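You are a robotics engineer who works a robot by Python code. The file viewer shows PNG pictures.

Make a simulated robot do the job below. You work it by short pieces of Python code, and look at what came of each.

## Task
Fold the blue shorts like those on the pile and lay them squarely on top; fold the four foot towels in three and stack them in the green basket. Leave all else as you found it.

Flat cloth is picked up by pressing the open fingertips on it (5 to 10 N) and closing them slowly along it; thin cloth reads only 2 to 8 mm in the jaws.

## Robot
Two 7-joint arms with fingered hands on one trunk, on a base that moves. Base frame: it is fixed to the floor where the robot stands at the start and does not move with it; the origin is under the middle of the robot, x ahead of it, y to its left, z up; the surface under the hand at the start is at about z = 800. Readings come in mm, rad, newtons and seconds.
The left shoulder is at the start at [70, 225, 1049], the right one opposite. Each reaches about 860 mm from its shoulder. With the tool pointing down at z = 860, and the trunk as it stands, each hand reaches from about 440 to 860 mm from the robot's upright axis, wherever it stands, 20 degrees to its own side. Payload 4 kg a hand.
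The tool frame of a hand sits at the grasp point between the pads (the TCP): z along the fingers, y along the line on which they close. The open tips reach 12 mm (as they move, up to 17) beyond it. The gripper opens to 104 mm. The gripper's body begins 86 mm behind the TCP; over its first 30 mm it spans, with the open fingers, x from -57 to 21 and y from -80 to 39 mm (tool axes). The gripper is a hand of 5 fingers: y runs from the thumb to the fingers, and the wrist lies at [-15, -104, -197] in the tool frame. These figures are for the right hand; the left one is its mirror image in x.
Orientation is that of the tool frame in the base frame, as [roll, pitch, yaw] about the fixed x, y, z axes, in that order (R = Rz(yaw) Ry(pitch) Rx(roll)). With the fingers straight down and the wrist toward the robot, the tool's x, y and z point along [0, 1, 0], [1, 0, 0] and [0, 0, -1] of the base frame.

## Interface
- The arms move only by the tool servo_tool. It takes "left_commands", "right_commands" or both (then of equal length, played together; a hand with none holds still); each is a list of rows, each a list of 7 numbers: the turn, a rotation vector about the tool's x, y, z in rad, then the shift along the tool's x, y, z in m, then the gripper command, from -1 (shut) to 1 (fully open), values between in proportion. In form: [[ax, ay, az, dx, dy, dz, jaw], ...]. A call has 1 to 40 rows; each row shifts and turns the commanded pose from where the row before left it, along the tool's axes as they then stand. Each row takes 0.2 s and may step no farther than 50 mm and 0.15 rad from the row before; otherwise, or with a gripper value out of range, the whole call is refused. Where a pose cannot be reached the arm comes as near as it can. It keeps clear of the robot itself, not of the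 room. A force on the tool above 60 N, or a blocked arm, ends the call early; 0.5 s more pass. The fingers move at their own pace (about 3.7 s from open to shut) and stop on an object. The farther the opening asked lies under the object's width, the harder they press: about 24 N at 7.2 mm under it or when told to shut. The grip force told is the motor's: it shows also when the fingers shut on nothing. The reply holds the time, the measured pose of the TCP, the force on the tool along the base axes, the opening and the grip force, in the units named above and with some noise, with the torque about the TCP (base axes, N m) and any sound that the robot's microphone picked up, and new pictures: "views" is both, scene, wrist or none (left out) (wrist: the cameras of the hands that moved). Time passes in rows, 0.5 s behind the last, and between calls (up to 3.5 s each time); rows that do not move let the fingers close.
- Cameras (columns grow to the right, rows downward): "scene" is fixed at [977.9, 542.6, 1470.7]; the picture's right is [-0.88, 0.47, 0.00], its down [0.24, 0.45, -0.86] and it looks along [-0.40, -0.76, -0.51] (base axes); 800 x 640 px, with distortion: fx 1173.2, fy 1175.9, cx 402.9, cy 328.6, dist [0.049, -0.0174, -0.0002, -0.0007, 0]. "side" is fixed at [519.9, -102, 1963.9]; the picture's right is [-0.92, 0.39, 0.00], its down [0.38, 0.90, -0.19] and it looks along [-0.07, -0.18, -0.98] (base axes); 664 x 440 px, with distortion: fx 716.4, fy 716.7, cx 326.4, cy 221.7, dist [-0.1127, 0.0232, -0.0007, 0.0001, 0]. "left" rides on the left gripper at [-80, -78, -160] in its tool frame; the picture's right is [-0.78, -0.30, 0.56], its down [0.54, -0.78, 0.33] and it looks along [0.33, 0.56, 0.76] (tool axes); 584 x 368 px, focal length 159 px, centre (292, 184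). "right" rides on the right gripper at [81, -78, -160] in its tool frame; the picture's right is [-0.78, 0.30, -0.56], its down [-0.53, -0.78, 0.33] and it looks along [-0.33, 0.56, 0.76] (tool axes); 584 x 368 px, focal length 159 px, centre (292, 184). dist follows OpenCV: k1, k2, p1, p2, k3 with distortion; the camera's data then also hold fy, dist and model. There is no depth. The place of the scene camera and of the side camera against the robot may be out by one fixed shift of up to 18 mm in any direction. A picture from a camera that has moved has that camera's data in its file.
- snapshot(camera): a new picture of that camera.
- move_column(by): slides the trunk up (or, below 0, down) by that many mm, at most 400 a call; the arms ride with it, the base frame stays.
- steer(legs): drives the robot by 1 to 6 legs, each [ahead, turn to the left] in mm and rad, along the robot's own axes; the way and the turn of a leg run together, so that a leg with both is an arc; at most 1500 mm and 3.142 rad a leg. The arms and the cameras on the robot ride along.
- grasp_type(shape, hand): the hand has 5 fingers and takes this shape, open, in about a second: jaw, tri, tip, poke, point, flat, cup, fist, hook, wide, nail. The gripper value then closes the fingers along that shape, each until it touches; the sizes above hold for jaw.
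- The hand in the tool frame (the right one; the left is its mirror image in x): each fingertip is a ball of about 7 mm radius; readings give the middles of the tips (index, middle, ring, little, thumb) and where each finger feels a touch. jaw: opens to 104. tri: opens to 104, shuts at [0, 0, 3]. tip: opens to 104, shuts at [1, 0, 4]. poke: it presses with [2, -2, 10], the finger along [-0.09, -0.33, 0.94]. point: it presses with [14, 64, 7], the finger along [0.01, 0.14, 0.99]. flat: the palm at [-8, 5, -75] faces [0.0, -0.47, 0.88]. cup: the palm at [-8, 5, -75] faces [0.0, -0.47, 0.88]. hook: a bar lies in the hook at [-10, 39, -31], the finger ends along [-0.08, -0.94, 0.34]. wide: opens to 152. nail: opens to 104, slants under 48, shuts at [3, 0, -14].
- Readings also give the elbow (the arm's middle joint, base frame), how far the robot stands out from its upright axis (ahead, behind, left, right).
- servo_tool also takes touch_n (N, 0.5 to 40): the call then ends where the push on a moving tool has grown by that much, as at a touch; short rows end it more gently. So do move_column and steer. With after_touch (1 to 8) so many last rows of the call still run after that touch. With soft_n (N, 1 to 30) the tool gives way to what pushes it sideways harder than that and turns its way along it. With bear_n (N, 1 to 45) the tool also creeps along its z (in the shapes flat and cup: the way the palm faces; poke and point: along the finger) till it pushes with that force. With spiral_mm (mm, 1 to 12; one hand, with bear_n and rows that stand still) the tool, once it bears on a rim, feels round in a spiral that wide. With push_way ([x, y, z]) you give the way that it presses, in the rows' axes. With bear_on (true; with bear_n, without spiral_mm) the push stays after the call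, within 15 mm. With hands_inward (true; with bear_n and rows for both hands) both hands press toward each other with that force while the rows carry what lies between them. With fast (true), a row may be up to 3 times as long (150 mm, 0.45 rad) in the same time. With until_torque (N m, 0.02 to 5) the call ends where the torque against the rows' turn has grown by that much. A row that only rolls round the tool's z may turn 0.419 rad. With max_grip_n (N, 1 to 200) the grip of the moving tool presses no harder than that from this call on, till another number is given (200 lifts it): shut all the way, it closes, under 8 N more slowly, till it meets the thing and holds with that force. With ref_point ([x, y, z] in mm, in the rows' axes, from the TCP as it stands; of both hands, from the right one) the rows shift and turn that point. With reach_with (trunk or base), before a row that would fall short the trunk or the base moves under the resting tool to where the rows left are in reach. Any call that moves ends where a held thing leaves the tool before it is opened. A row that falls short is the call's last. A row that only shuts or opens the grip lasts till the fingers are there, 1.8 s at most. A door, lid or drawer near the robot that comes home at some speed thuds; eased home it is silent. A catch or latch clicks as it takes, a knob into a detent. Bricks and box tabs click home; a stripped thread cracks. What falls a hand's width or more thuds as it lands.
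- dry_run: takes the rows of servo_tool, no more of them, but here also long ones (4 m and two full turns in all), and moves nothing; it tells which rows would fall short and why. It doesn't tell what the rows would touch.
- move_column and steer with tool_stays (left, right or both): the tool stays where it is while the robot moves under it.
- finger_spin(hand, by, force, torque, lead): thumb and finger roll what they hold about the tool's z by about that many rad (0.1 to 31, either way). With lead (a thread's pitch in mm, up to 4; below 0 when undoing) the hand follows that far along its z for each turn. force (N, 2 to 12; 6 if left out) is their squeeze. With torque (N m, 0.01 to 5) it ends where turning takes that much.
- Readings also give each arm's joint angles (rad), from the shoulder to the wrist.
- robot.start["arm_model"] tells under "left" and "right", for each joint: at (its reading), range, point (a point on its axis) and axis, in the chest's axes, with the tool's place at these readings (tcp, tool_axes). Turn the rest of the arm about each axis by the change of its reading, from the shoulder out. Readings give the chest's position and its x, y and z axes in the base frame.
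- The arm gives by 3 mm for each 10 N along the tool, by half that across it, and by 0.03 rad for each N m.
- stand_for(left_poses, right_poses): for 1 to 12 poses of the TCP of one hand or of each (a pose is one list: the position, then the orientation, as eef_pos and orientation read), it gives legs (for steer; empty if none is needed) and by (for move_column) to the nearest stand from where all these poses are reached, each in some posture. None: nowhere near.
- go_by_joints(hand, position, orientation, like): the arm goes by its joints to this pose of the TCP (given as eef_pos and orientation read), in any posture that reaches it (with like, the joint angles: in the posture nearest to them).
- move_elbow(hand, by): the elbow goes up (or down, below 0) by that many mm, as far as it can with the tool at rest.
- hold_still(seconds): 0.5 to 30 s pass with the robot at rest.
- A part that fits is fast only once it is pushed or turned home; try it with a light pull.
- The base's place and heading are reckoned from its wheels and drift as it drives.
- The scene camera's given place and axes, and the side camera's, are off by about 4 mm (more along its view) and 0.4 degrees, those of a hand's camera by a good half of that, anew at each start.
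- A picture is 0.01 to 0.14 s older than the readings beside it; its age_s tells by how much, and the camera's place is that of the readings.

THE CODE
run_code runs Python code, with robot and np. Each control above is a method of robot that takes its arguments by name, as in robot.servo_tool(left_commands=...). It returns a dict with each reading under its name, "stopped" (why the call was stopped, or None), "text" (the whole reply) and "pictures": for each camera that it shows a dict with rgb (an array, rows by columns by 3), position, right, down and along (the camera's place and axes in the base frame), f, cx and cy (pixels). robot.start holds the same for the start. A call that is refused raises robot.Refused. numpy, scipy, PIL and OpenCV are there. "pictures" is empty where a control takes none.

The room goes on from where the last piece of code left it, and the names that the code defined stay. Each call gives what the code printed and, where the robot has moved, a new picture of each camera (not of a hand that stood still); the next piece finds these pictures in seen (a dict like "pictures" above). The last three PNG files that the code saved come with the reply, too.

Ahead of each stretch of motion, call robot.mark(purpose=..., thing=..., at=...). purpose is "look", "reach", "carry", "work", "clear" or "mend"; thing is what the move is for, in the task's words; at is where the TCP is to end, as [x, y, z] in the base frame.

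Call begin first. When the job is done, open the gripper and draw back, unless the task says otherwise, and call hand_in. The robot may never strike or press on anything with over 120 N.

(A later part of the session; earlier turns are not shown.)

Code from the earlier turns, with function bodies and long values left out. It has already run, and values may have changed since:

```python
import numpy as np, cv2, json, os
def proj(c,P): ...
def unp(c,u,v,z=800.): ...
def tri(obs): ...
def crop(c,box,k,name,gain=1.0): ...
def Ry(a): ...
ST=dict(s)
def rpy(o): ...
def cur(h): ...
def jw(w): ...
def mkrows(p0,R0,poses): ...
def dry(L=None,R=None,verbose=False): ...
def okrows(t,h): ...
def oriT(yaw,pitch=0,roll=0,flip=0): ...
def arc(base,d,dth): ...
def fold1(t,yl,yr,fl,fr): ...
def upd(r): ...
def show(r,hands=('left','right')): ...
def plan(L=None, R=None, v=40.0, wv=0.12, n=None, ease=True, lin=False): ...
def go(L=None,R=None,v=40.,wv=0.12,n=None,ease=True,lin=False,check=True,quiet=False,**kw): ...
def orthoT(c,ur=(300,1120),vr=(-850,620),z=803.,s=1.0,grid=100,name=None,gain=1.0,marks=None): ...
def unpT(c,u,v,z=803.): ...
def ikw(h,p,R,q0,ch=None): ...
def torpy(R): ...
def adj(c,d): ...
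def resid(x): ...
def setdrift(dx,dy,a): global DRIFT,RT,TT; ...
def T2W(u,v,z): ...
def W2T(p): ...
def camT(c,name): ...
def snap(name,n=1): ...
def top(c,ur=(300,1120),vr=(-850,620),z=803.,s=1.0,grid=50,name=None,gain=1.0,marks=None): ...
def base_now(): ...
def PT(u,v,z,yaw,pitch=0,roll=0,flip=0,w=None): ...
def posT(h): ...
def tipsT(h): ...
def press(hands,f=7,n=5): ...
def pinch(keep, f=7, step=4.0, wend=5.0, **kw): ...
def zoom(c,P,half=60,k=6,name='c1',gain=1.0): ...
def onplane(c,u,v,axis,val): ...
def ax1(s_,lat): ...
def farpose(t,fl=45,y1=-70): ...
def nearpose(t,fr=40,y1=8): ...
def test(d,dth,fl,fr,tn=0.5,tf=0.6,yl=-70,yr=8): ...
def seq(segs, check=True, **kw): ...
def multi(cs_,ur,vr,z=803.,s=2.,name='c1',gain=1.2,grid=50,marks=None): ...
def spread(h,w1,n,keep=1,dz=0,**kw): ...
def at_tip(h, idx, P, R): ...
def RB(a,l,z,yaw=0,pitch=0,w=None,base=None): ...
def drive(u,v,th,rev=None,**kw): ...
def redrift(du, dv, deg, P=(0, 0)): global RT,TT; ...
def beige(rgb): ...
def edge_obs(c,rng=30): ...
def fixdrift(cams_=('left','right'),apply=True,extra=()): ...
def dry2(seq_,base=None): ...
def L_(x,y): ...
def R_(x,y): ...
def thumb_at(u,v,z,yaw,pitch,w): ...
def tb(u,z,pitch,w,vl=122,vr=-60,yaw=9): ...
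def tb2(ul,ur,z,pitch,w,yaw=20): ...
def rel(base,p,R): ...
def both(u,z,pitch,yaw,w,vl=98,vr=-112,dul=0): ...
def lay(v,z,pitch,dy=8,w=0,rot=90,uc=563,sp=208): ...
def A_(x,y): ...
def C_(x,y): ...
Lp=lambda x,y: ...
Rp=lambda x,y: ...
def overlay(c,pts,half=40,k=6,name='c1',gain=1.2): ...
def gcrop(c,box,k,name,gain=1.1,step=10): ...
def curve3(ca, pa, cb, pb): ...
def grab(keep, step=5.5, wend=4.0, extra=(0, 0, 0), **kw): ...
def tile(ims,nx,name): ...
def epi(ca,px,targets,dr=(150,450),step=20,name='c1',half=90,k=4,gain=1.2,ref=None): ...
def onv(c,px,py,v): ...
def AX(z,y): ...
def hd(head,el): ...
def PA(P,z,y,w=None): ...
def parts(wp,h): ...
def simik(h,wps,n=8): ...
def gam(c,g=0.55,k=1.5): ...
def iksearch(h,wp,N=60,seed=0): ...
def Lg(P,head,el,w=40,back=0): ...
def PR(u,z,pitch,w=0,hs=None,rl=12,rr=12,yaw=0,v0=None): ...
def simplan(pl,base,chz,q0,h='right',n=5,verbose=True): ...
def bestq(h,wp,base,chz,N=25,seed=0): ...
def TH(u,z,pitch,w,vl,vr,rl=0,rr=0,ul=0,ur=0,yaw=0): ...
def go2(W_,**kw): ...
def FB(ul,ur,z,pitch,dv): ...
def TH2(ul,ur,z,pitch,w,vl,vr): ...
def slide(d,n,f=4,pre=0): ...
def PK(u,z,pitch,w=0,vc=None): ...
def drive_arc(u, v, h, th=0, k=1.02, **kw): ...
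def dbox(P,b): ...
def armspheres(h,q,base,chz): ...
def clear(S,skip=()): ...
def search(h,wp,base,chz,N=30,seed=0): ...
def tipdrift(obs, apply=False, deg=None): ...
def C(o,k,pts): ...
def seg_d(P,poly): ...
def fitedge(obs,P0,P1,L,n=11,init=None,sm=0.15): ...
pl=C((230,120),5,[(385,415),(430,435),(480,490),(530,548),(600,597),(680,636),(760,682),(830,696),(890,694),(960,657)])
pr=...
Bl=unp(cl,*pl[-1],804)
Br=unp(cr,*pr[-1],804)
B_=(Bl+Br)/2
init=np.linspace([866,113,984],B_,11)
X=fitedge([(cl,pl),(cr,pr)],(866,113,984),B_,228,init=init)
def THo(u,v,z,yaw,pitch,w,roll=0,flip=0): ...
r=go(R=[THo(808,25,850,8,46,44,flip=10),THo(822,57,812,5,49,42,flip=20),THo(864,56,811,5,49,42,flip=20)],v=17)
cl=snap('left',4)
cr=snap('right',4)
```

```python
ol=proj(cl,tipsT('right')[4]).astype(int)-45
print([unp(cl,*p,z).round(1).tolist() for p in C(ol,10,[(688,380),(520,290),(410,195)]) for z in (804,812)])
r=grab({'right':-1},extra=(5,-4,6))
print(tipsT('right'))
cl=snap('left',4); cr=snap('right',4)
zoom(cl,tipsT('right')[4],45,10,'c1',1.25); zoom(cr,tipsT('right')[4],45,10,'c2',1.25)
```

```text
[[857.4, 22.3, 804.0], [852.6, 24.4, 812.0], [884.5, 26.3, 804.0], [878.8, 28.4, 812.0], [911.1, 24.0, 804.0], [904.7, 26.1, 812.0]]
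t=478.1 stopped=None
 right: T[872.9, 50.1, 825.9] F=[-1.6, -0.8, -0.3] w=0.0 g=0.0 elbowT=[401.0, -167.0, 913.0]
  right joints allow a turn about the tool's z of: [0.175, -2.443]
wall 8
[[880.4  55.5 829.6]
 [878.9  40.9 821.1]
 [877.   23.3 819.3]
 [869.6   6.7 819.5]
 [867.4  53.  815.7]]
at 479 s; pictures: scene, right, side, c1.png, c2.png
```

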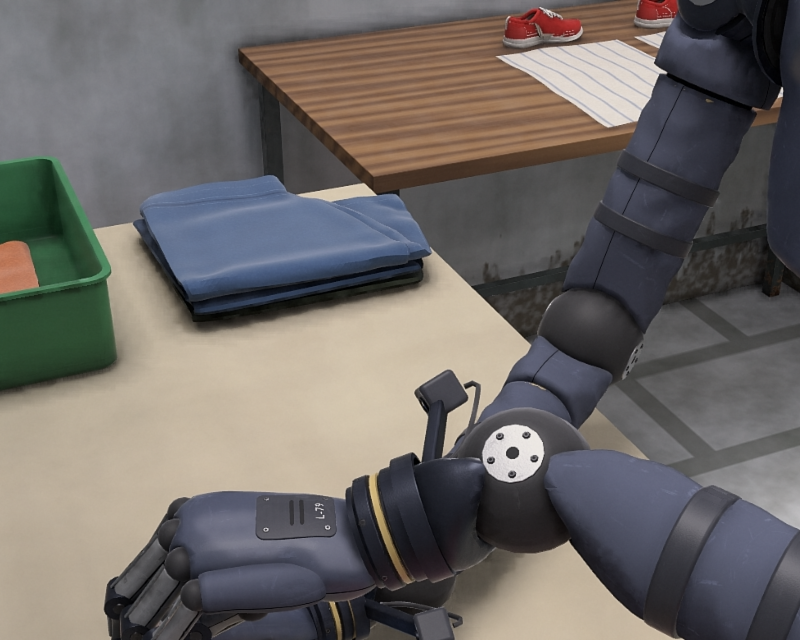

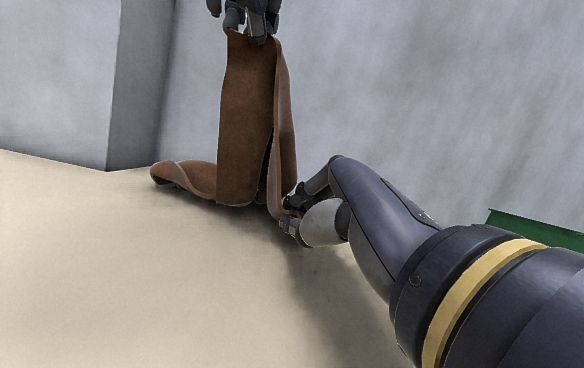

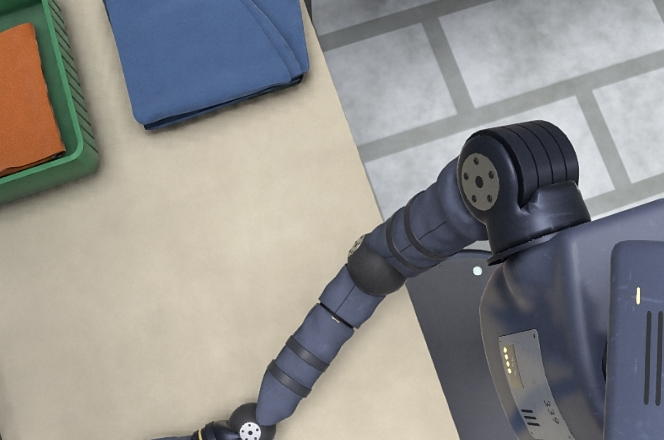

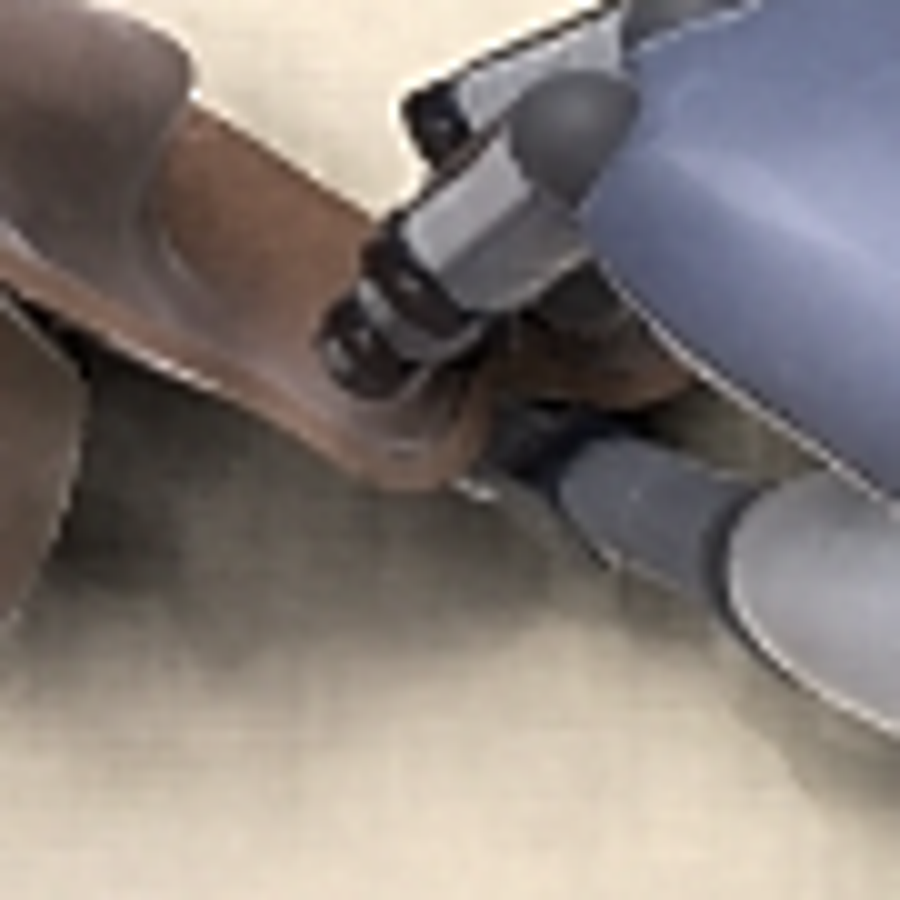

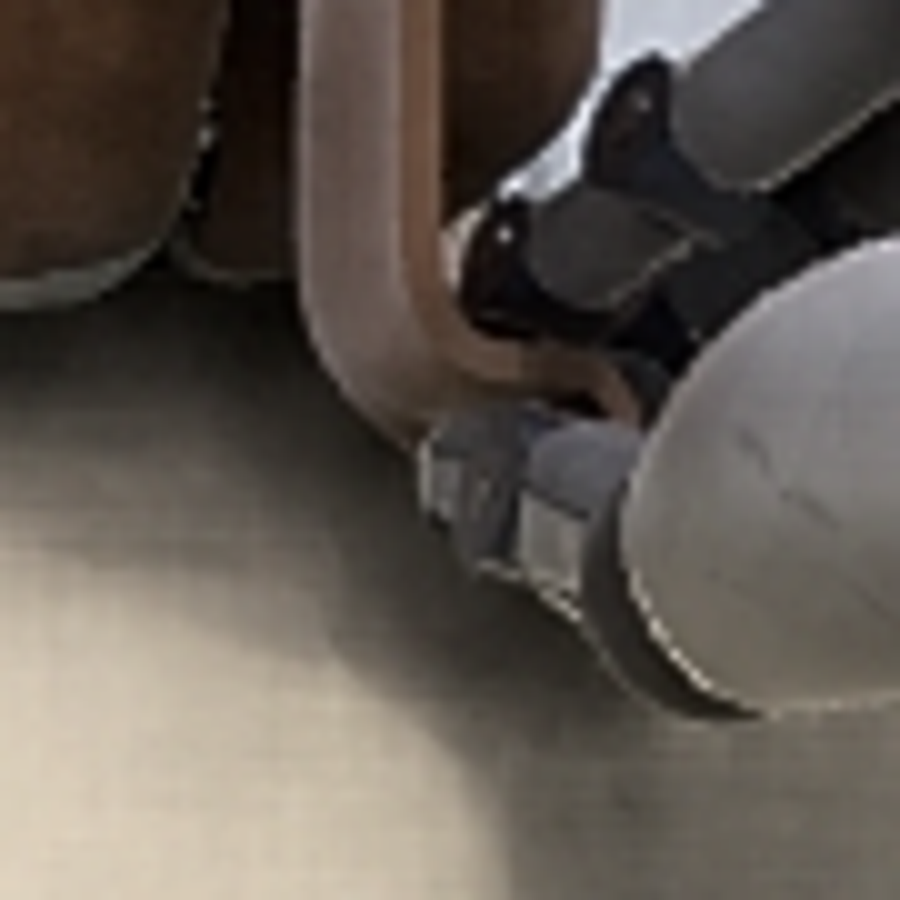

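```python
robot.mark(purpose='work',thing='brown foot towel, lift and spread by two corners',at=T2W(820,-45,1030).round().tolist())
V0=47; HS=93
r=go2([(PT(858,126,990,-16,32,w=0),PT(866,25,865,5,42,flip=15,w=0)),(PT(845,134,1005,-8,28,-6,w=0),PT(848,-25,950,2,32,6,flip=5,w=0)),PR(820,1030,22)],v=30)
cl=snap('left',3); cr=snap('right',3)
crop(cl,(200,90,480,368),3.5,'c1',1.25); crop(cr,(104,90,384,368),3.5,'c2',1.25)
```

```text
rows 10, wall 11s; err {'left': [37.0, 21.7, -0.3], 'right': [35.6, 21.4, -0.5]}
t=481.4 stopped=None
 left: T[820.5, 140.3, 1029.7] F=[-2.0, -1.1, 0.8] w=4.0 g=24.0 elbowT=[512.0, 463.0, 1096.0]
 right: T[819.1, -46.0, 1029.5] F=[-0.5, -0.5, -1.3] w=0.0 g=24.0 elbowT=[483.0, -308.0, 1006.0]
  left joints allow a turn about the tool's z of: [3.84, -1.92]
  right joints allow a turn about the tool's z of: [1.222, -3.84]
at 482 s; pictures: scene, right, left, side, c1.png, c2.png
```

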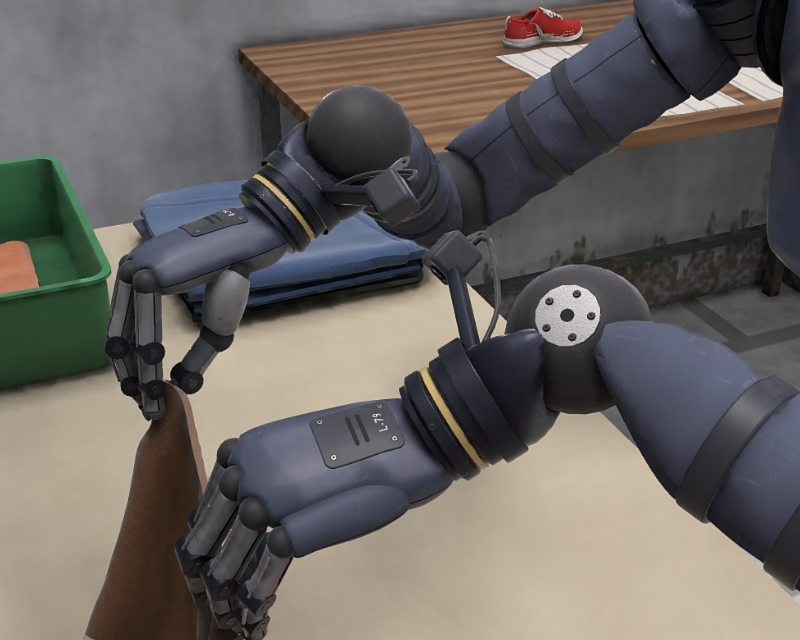

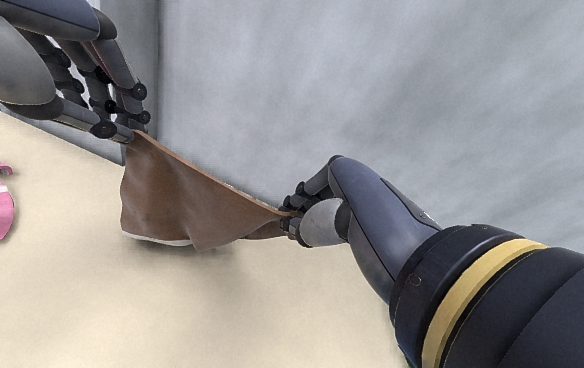

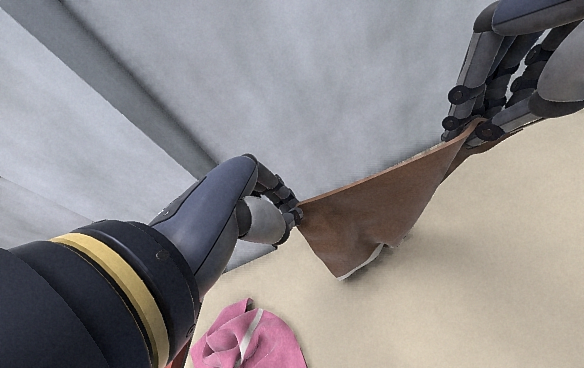

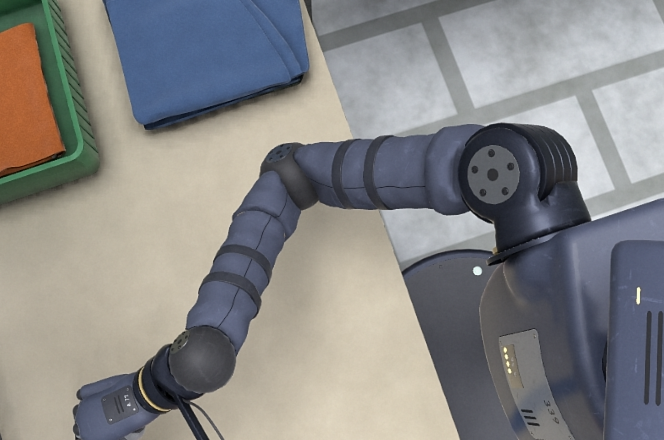

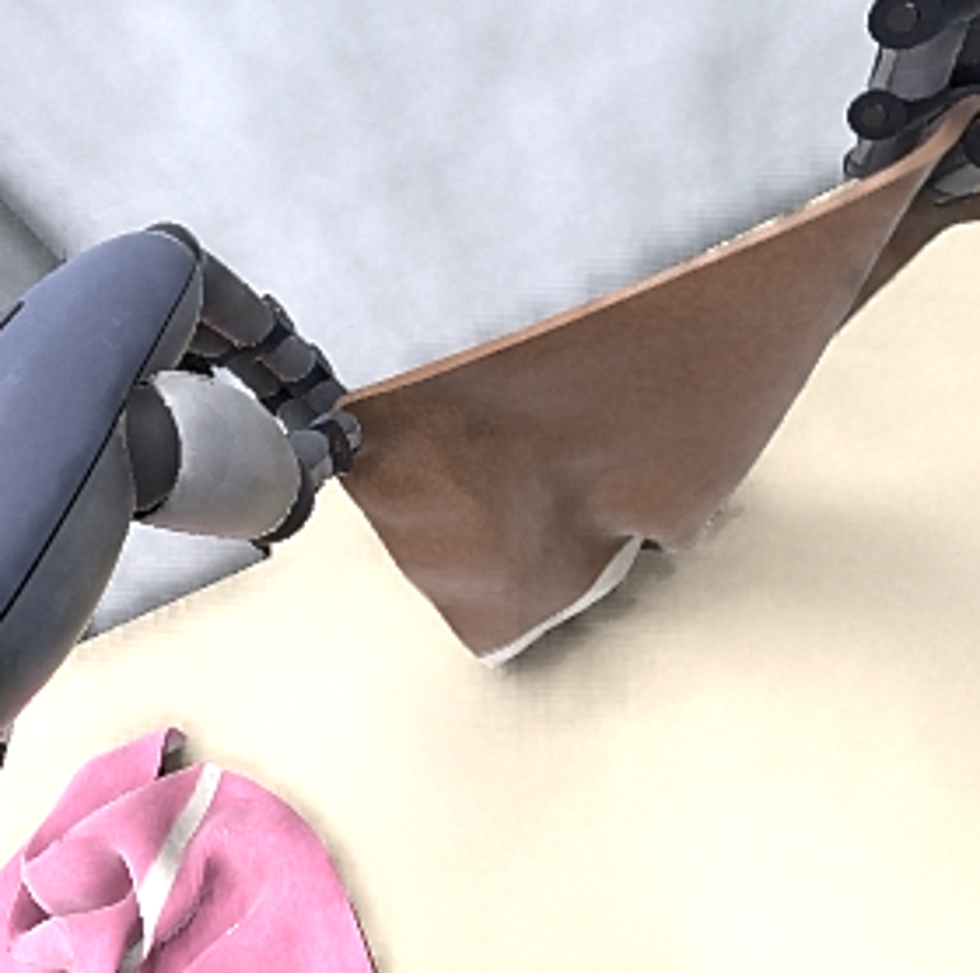

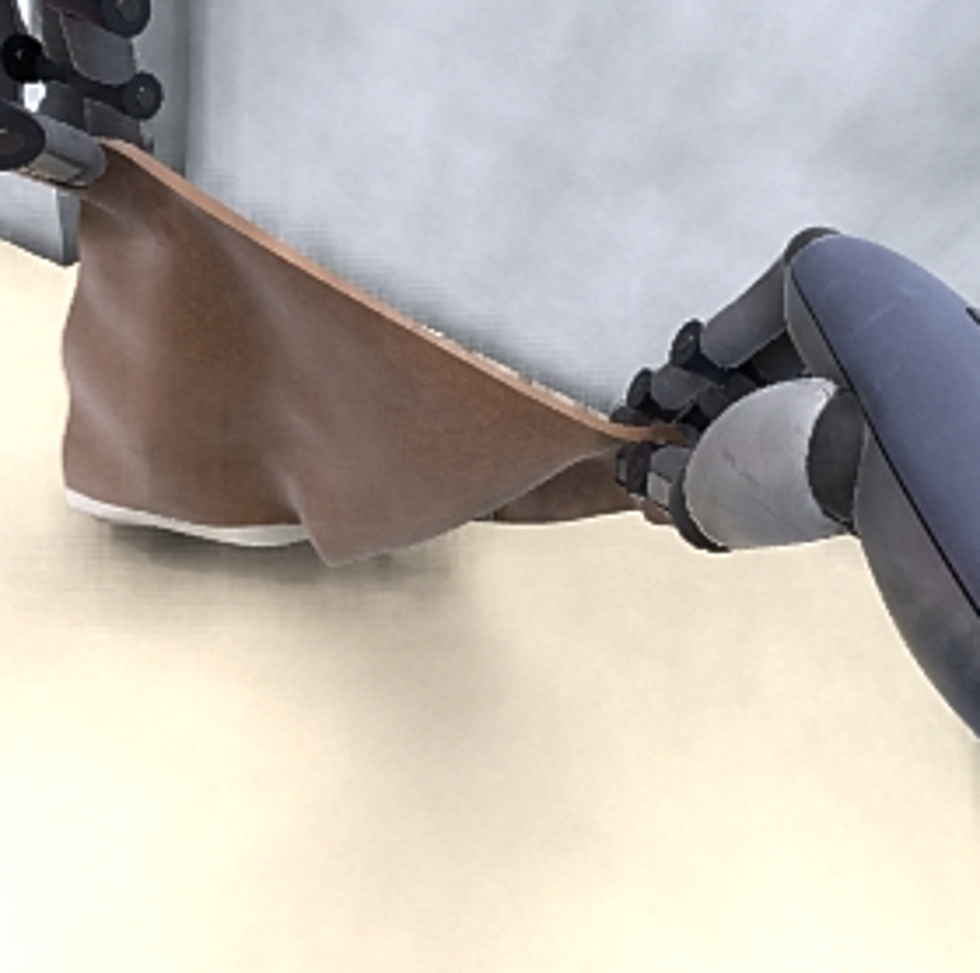

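```python
HS=91.5
robot.mark(purpose='work',thing='brown foot towel, lift till it hangs',at=T2W(710,-45,1240).round().tolist())
r=go2([PR(775,1130,15),PR(710,1240,10)],v=34)
cl=snap('left',3); cr=snap('right',3); cs=snap('scene',2)
crop(cl,(220,90,500,368),3.5,'c1',1.25); crop(cr,(84,90,364,368),3.5,'c2',1.25)
```

```text
rows 9, wall 12s; err {'left': [35.4, 22.7, -0.4], 'right': [36.1, 22.0, 0.2]}
t=485.1 stopped=None
 left: T[708.9, 139.8, 1239.6] F=[-1.1, 1.0, 2.3] w=4.0 g=24.5 elbowT=[547.0, 448.0, 1228.0]
 right: T[709.6, -44.0, 1240.2] F=[-1.6, -1.0, -0.1] w=0.0 g=23.7 elbowT=[561.0, -313.0, 1183.0]
  left joints allow a turn about the tool's z of: [3.665, -2.443]
  right joints allow a turn about the tool's z of: [2.443, -3.665]
at 486 s; pictures: scene, right, left, side, c1.png, c2.png
```

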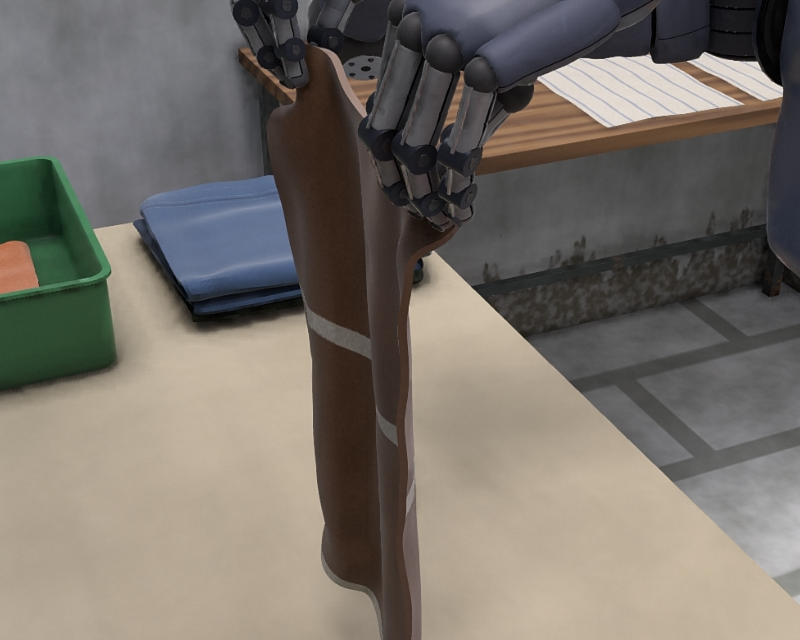

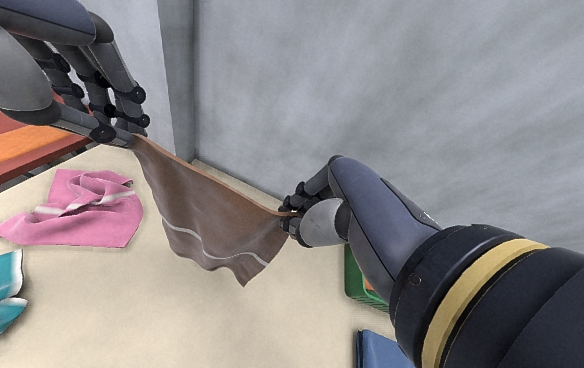

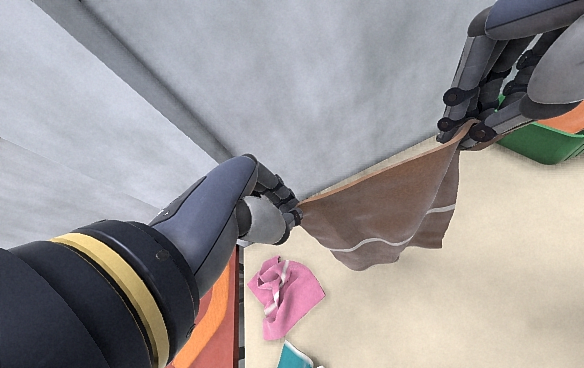

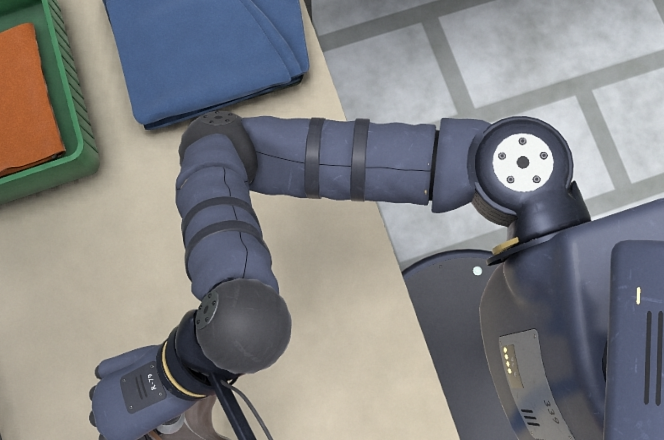

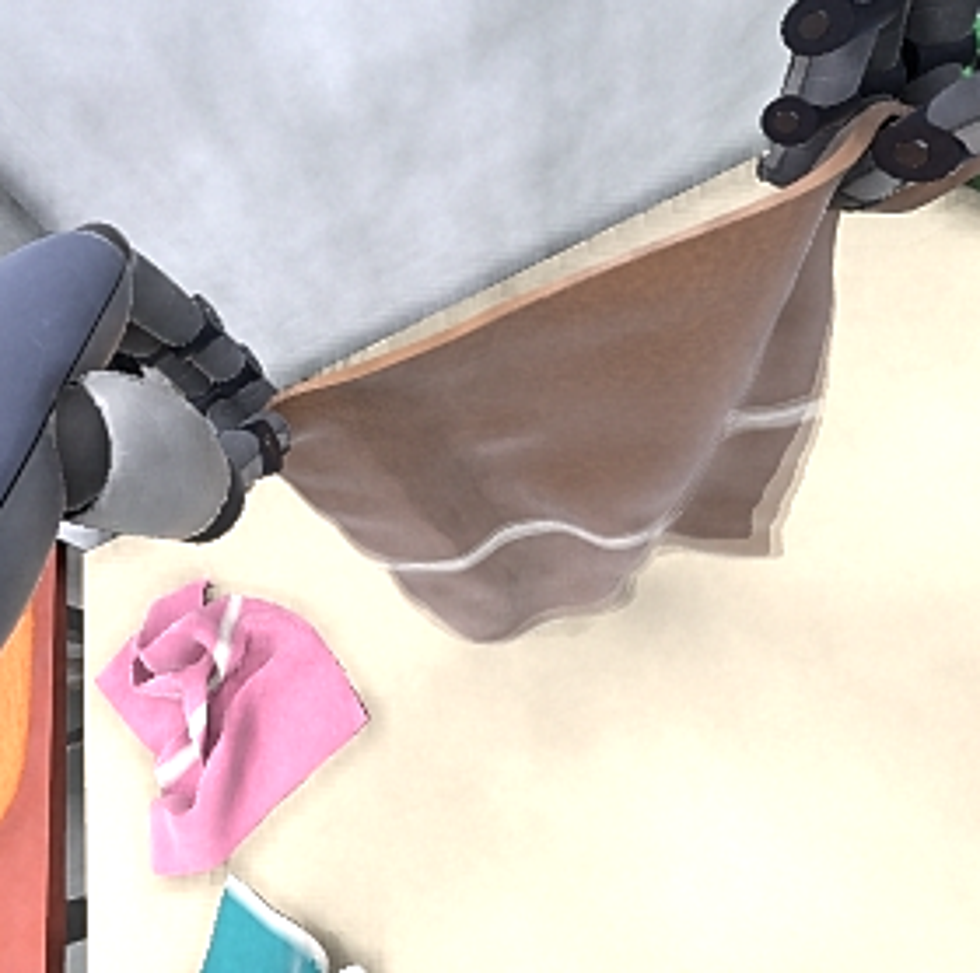

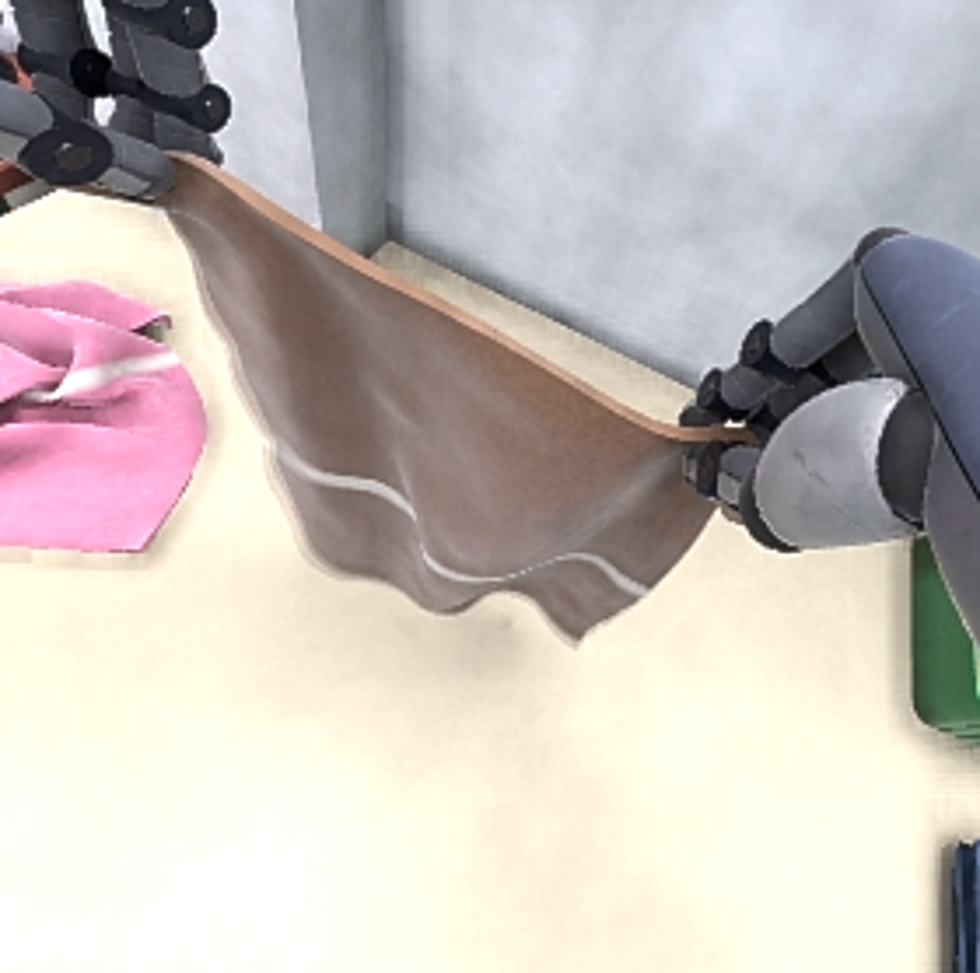

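```python
robot.mark(purpose='carry',thing='brown foot towel, to the folding place',at=T2W(365,-240,1240).round().tolist())
r=drive(-165,-235,0,rev=True)
```

```text
legs [[0.0, 0.69], [-457.2, 0.0], [0.0, -0.67]] base (np.float64(-168.4), np.float64(-237.5), np.float64(0.07)) wall 30s
t=493.1 stopped=None
 left: T[343.7, -134.9, 1239.6] F=[-2.9, -1.2, 0.8] w=4.0 g=24.5 elbowT=[176.0, 172.0, 1227.0]
 right: T[348.4, -319.2, 1239.6] F=[-0.6, 0.0, -0.2] w=0.0 g=24.1 elbowT=[205.0, -590.0, 1182.0]
at 493 s; pictures: scene, right, left, side
```

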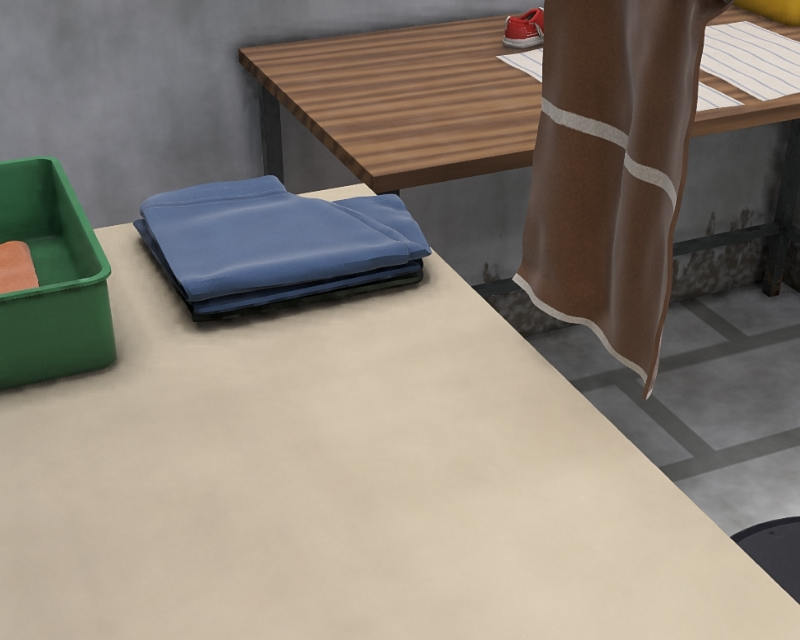

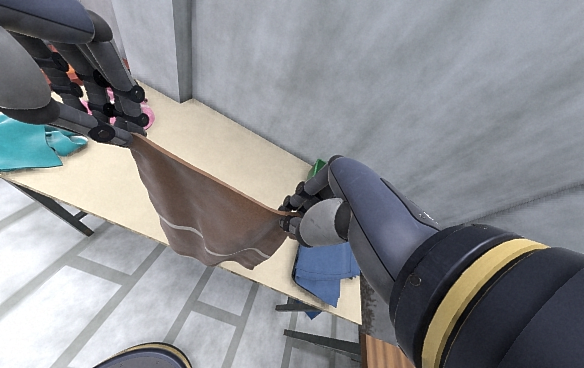

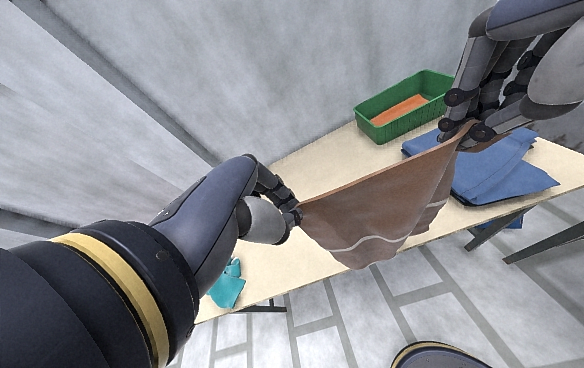

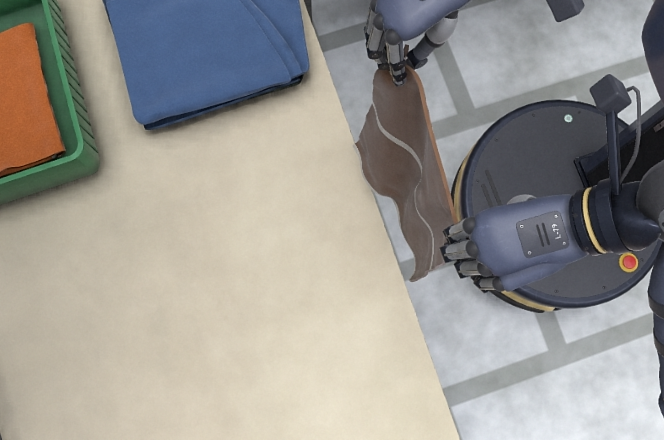

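```python
fixdrift(apply=True)
cs=snap('scene',2); cd=snap('side',2)
print(base_now(),posT('left').round(1),posT('right').round(1))
overlay(cd,[tipsT('right')[4],tipsT('right')[0],tipsT('left')[0]],half=30,k=7,name='c1')
gcrop(cd,(340,50,480,300),5,'c2',1.3)
gcrop(cs,(490,230,690,420),5,'c3',1.3)
```

```text
drift [-3.87 -4.26 -0.33] {0: (106, 0.2), 1: (84, 1.5), 2: (2, -4.2), 3: (13, -1.2), 4: (3, 4.9), 5: (20, -0.8)}
(np.float64(-164.6), np.float64(-237.7), np.float64(0.41)) [ 347.  -132.1 1239.6] [ 352.7 -316.4 1239.6]
at 496 s; pictures: c1.png, c2.png, c3.png
```

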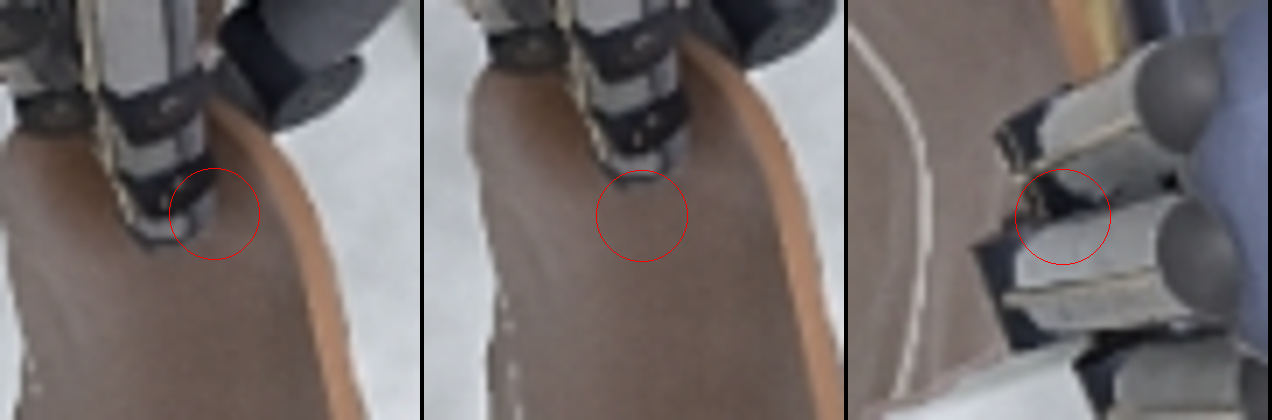

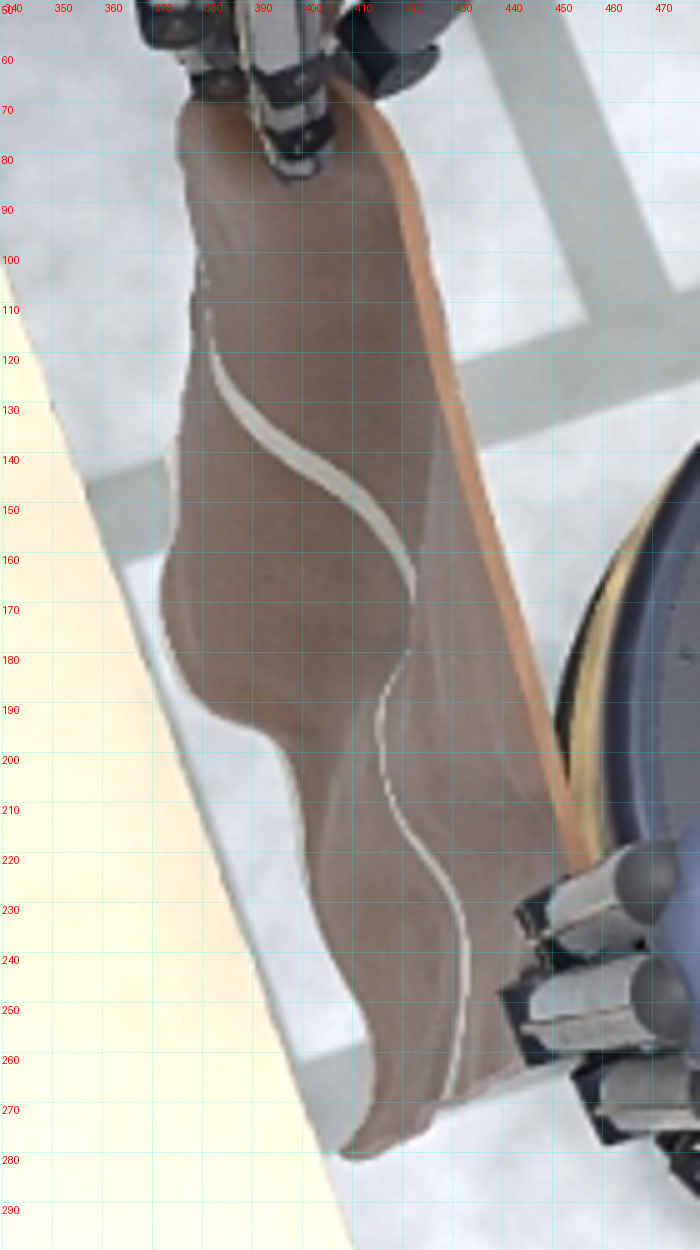

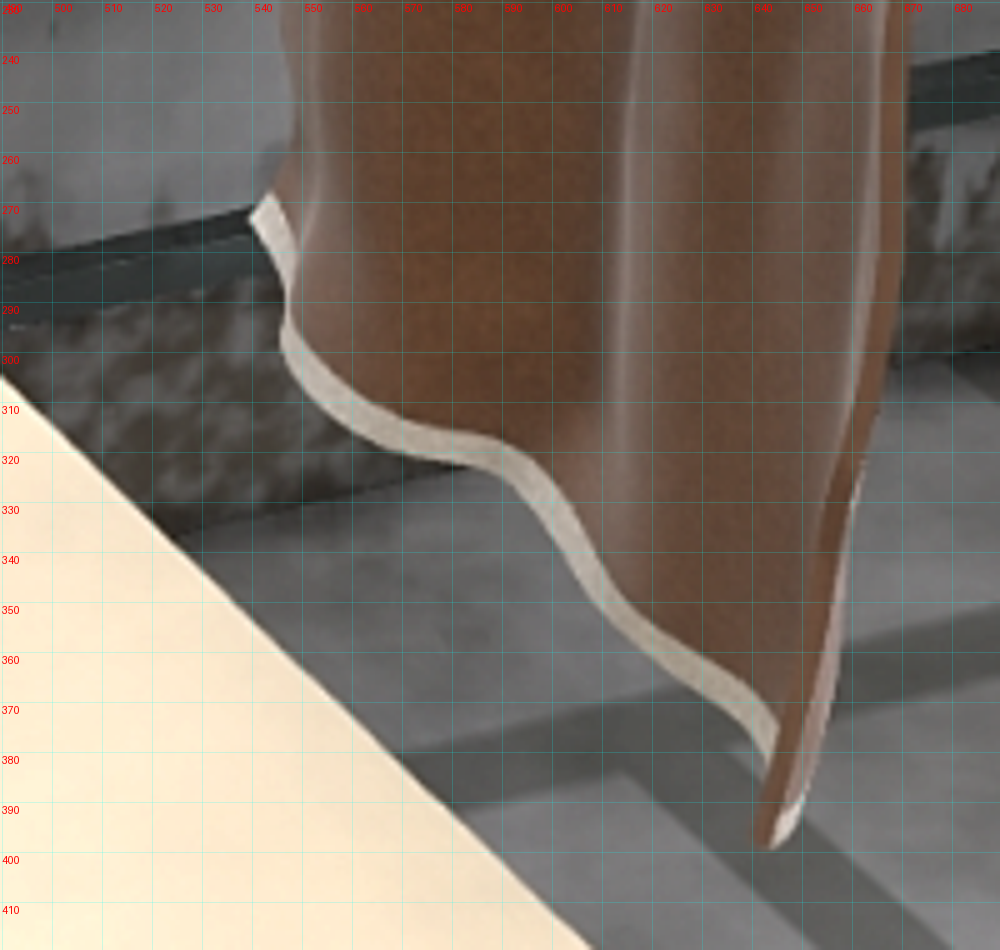

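```python
print(tri([(cd,408,280.5),(cs,643,399)]),tri([(cd,373,142),(cs,539.5,273)]))
print(tri([(cd,429,270),(cs,676,206)]))
V0=-232; HS=91.5
print(dry2([PR(322,1060,8),PR(420,985,6),PR(510,925,8),PR(652,900,12),PR(620,902,20),PR(575,894,30),PR(530,866,40),PR(494,824,47)]))
print(ST['chest position'])
```

```text
(array([ 362.05691072, -138.933819  ,  856.96490211]), [array([-0.1, -0. ]), array([0.2, 0. ])]) (array([ 345.23666138, -364.14259277,  876.5552691 ]), [array([-1.5, -0.3]), array([2.3, 0.1])])
(array([ 360.80476141, -128.87865982, 1055.79667795]), [array([0., 0.]), array([-0.1,  0. ])])
every row is in reach
[-217.5, -248.4, 1211.9]
at 496 s; pictures: scene, side
```

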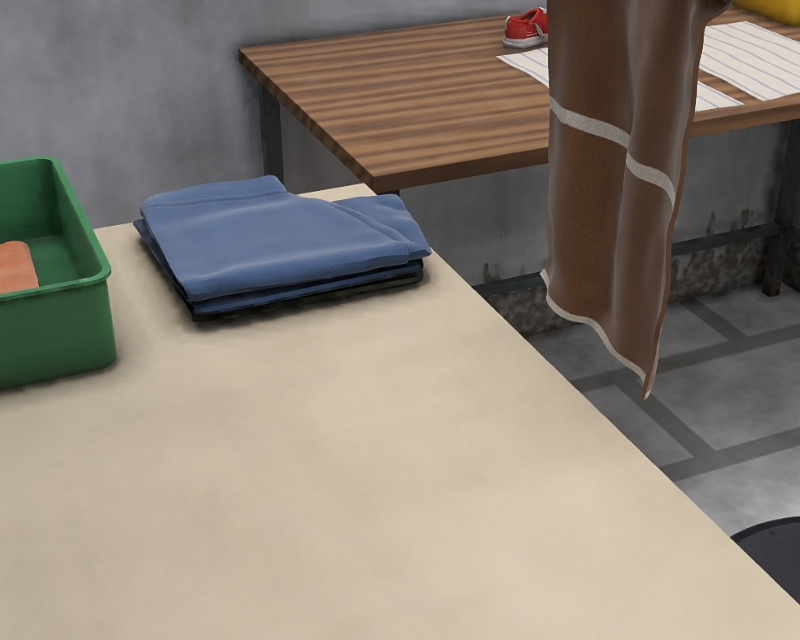

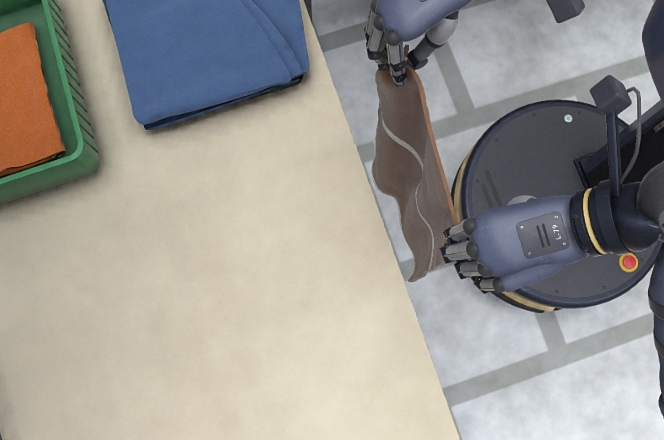

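```python
def PRo(u,z,pitch,du=0,dz=0,w=0,rl=12,rr=12,hs_=None):
    h_=HS if hs_ is None else hs_
    return (PT(u+du,V0+h_,z+dz,0,pitch,-rl,w=w),PT(u,V0-h_,z,0,pitch,rr,w=w))
robot.mark(purpose='work',thing='brown foot towel, lay it flat',at=T2W(652,V0-HS,900).round().tolist())
r=go2([PRo(322,1195,8,0,8),PRo(320,1110,8,0,15),PRo(340,1045,8,0,16),PRo(420,985,6,5,15),PRo(510,925,8,12,10),PRo(640,900,12,16,5)],v=30)
cs=snap('scene',2); cd=snap('side',2)
top(cd,(280,760),(-440,-40),z=803,s=2,name='c1',gain=1.2)
```

```text
rows 21, wall 20s; err {'left': [38.1, 22.3, 0.0], 'right': [39.0, 23.2, 0.1]}
t=500.6 stopped=None
 left: T[655.3, -140.6, 905.0] F=[-0.6, -0.3, 0.2] w=4.0 g=23.7 elbowT=[219.0, 2.0, 1115.0]
 right: T[640.2, -322.7, 900.1] F=[-1.7, -1.2, -2.1] w=0.0 g=24.3 elbowT=[216.0, -502.0, 1102.0]
  left joints allow a turn about the tool's z of: [0.0, -0.524]
  right joints allow a turn about the tool's z of: [0.698, -0.175]
at 501 s; pictures: scene, right, left, side, c1.png
```

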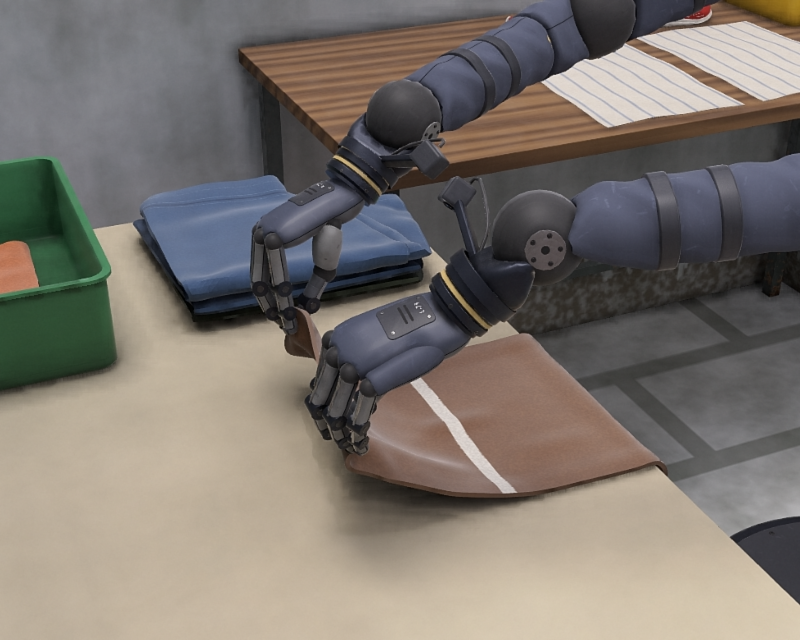

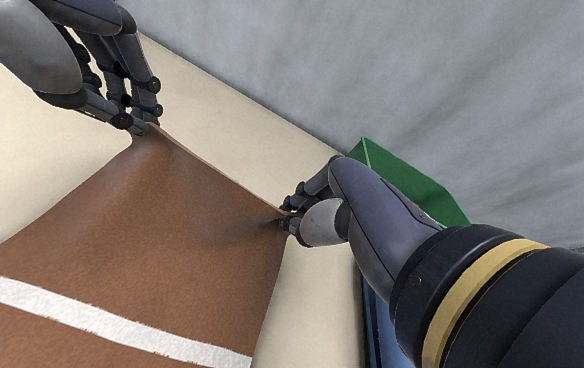

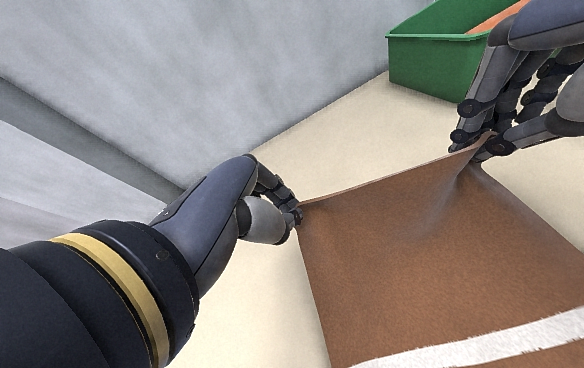

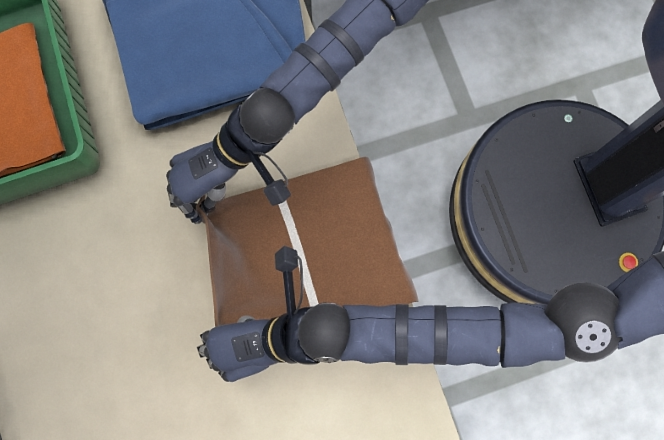

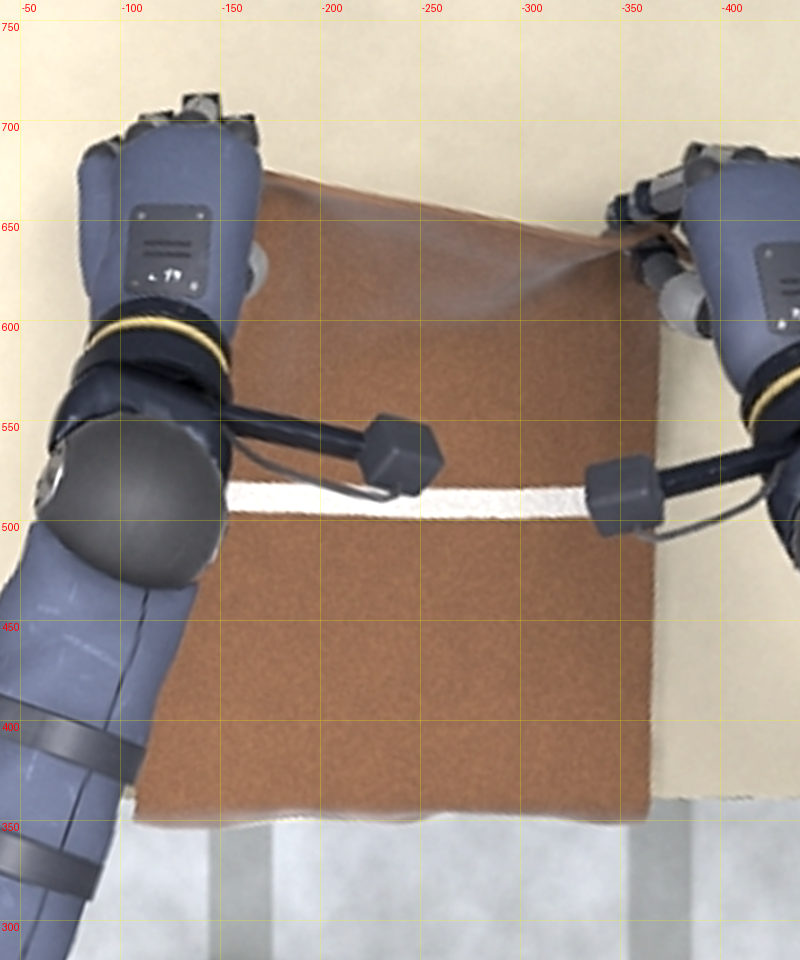

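```python
tl,tr=tipsT('left'),tipsT('right')
overlay(cs,[tr[4],tr[0],tl[3],tl[1]],half=25,k=7,name='c1',gain=1.6)
overlay(cd,[tr[4],tr[0]],half=20,k=10,name='c2',gain=1.6)
print(tl,tr)
fixdrift(apply=False)
cl=snap('left',2); cr=snap('right',2)
multi([cl,cr,cs],(440,620),(-400,-80),z=805,s=1.6,name='c3')
```

```text
[[ 669.5 -142.2  903.6]
 [ 664.7 -130.6  900.1]
 [ 660.  -114.3  900.4]
 [ 660.1  -96.2  908.7]
 [ 653.6 -141.4  904.7]] [[ 643.9 -315.3  897.8]
 [ 642.2 -334.4  893. ]
 [ 641.5 -350.3  894.2]
 [ 640.1 -367.7  902.8]
 [ 633.1 -323.5  895.9]]
drift [2.59 0.35 0.86] {1: (60, -0.4), 2: (2, -1.2)}
at 502 s; pictures: c1.png, c2.png, c3.png
```

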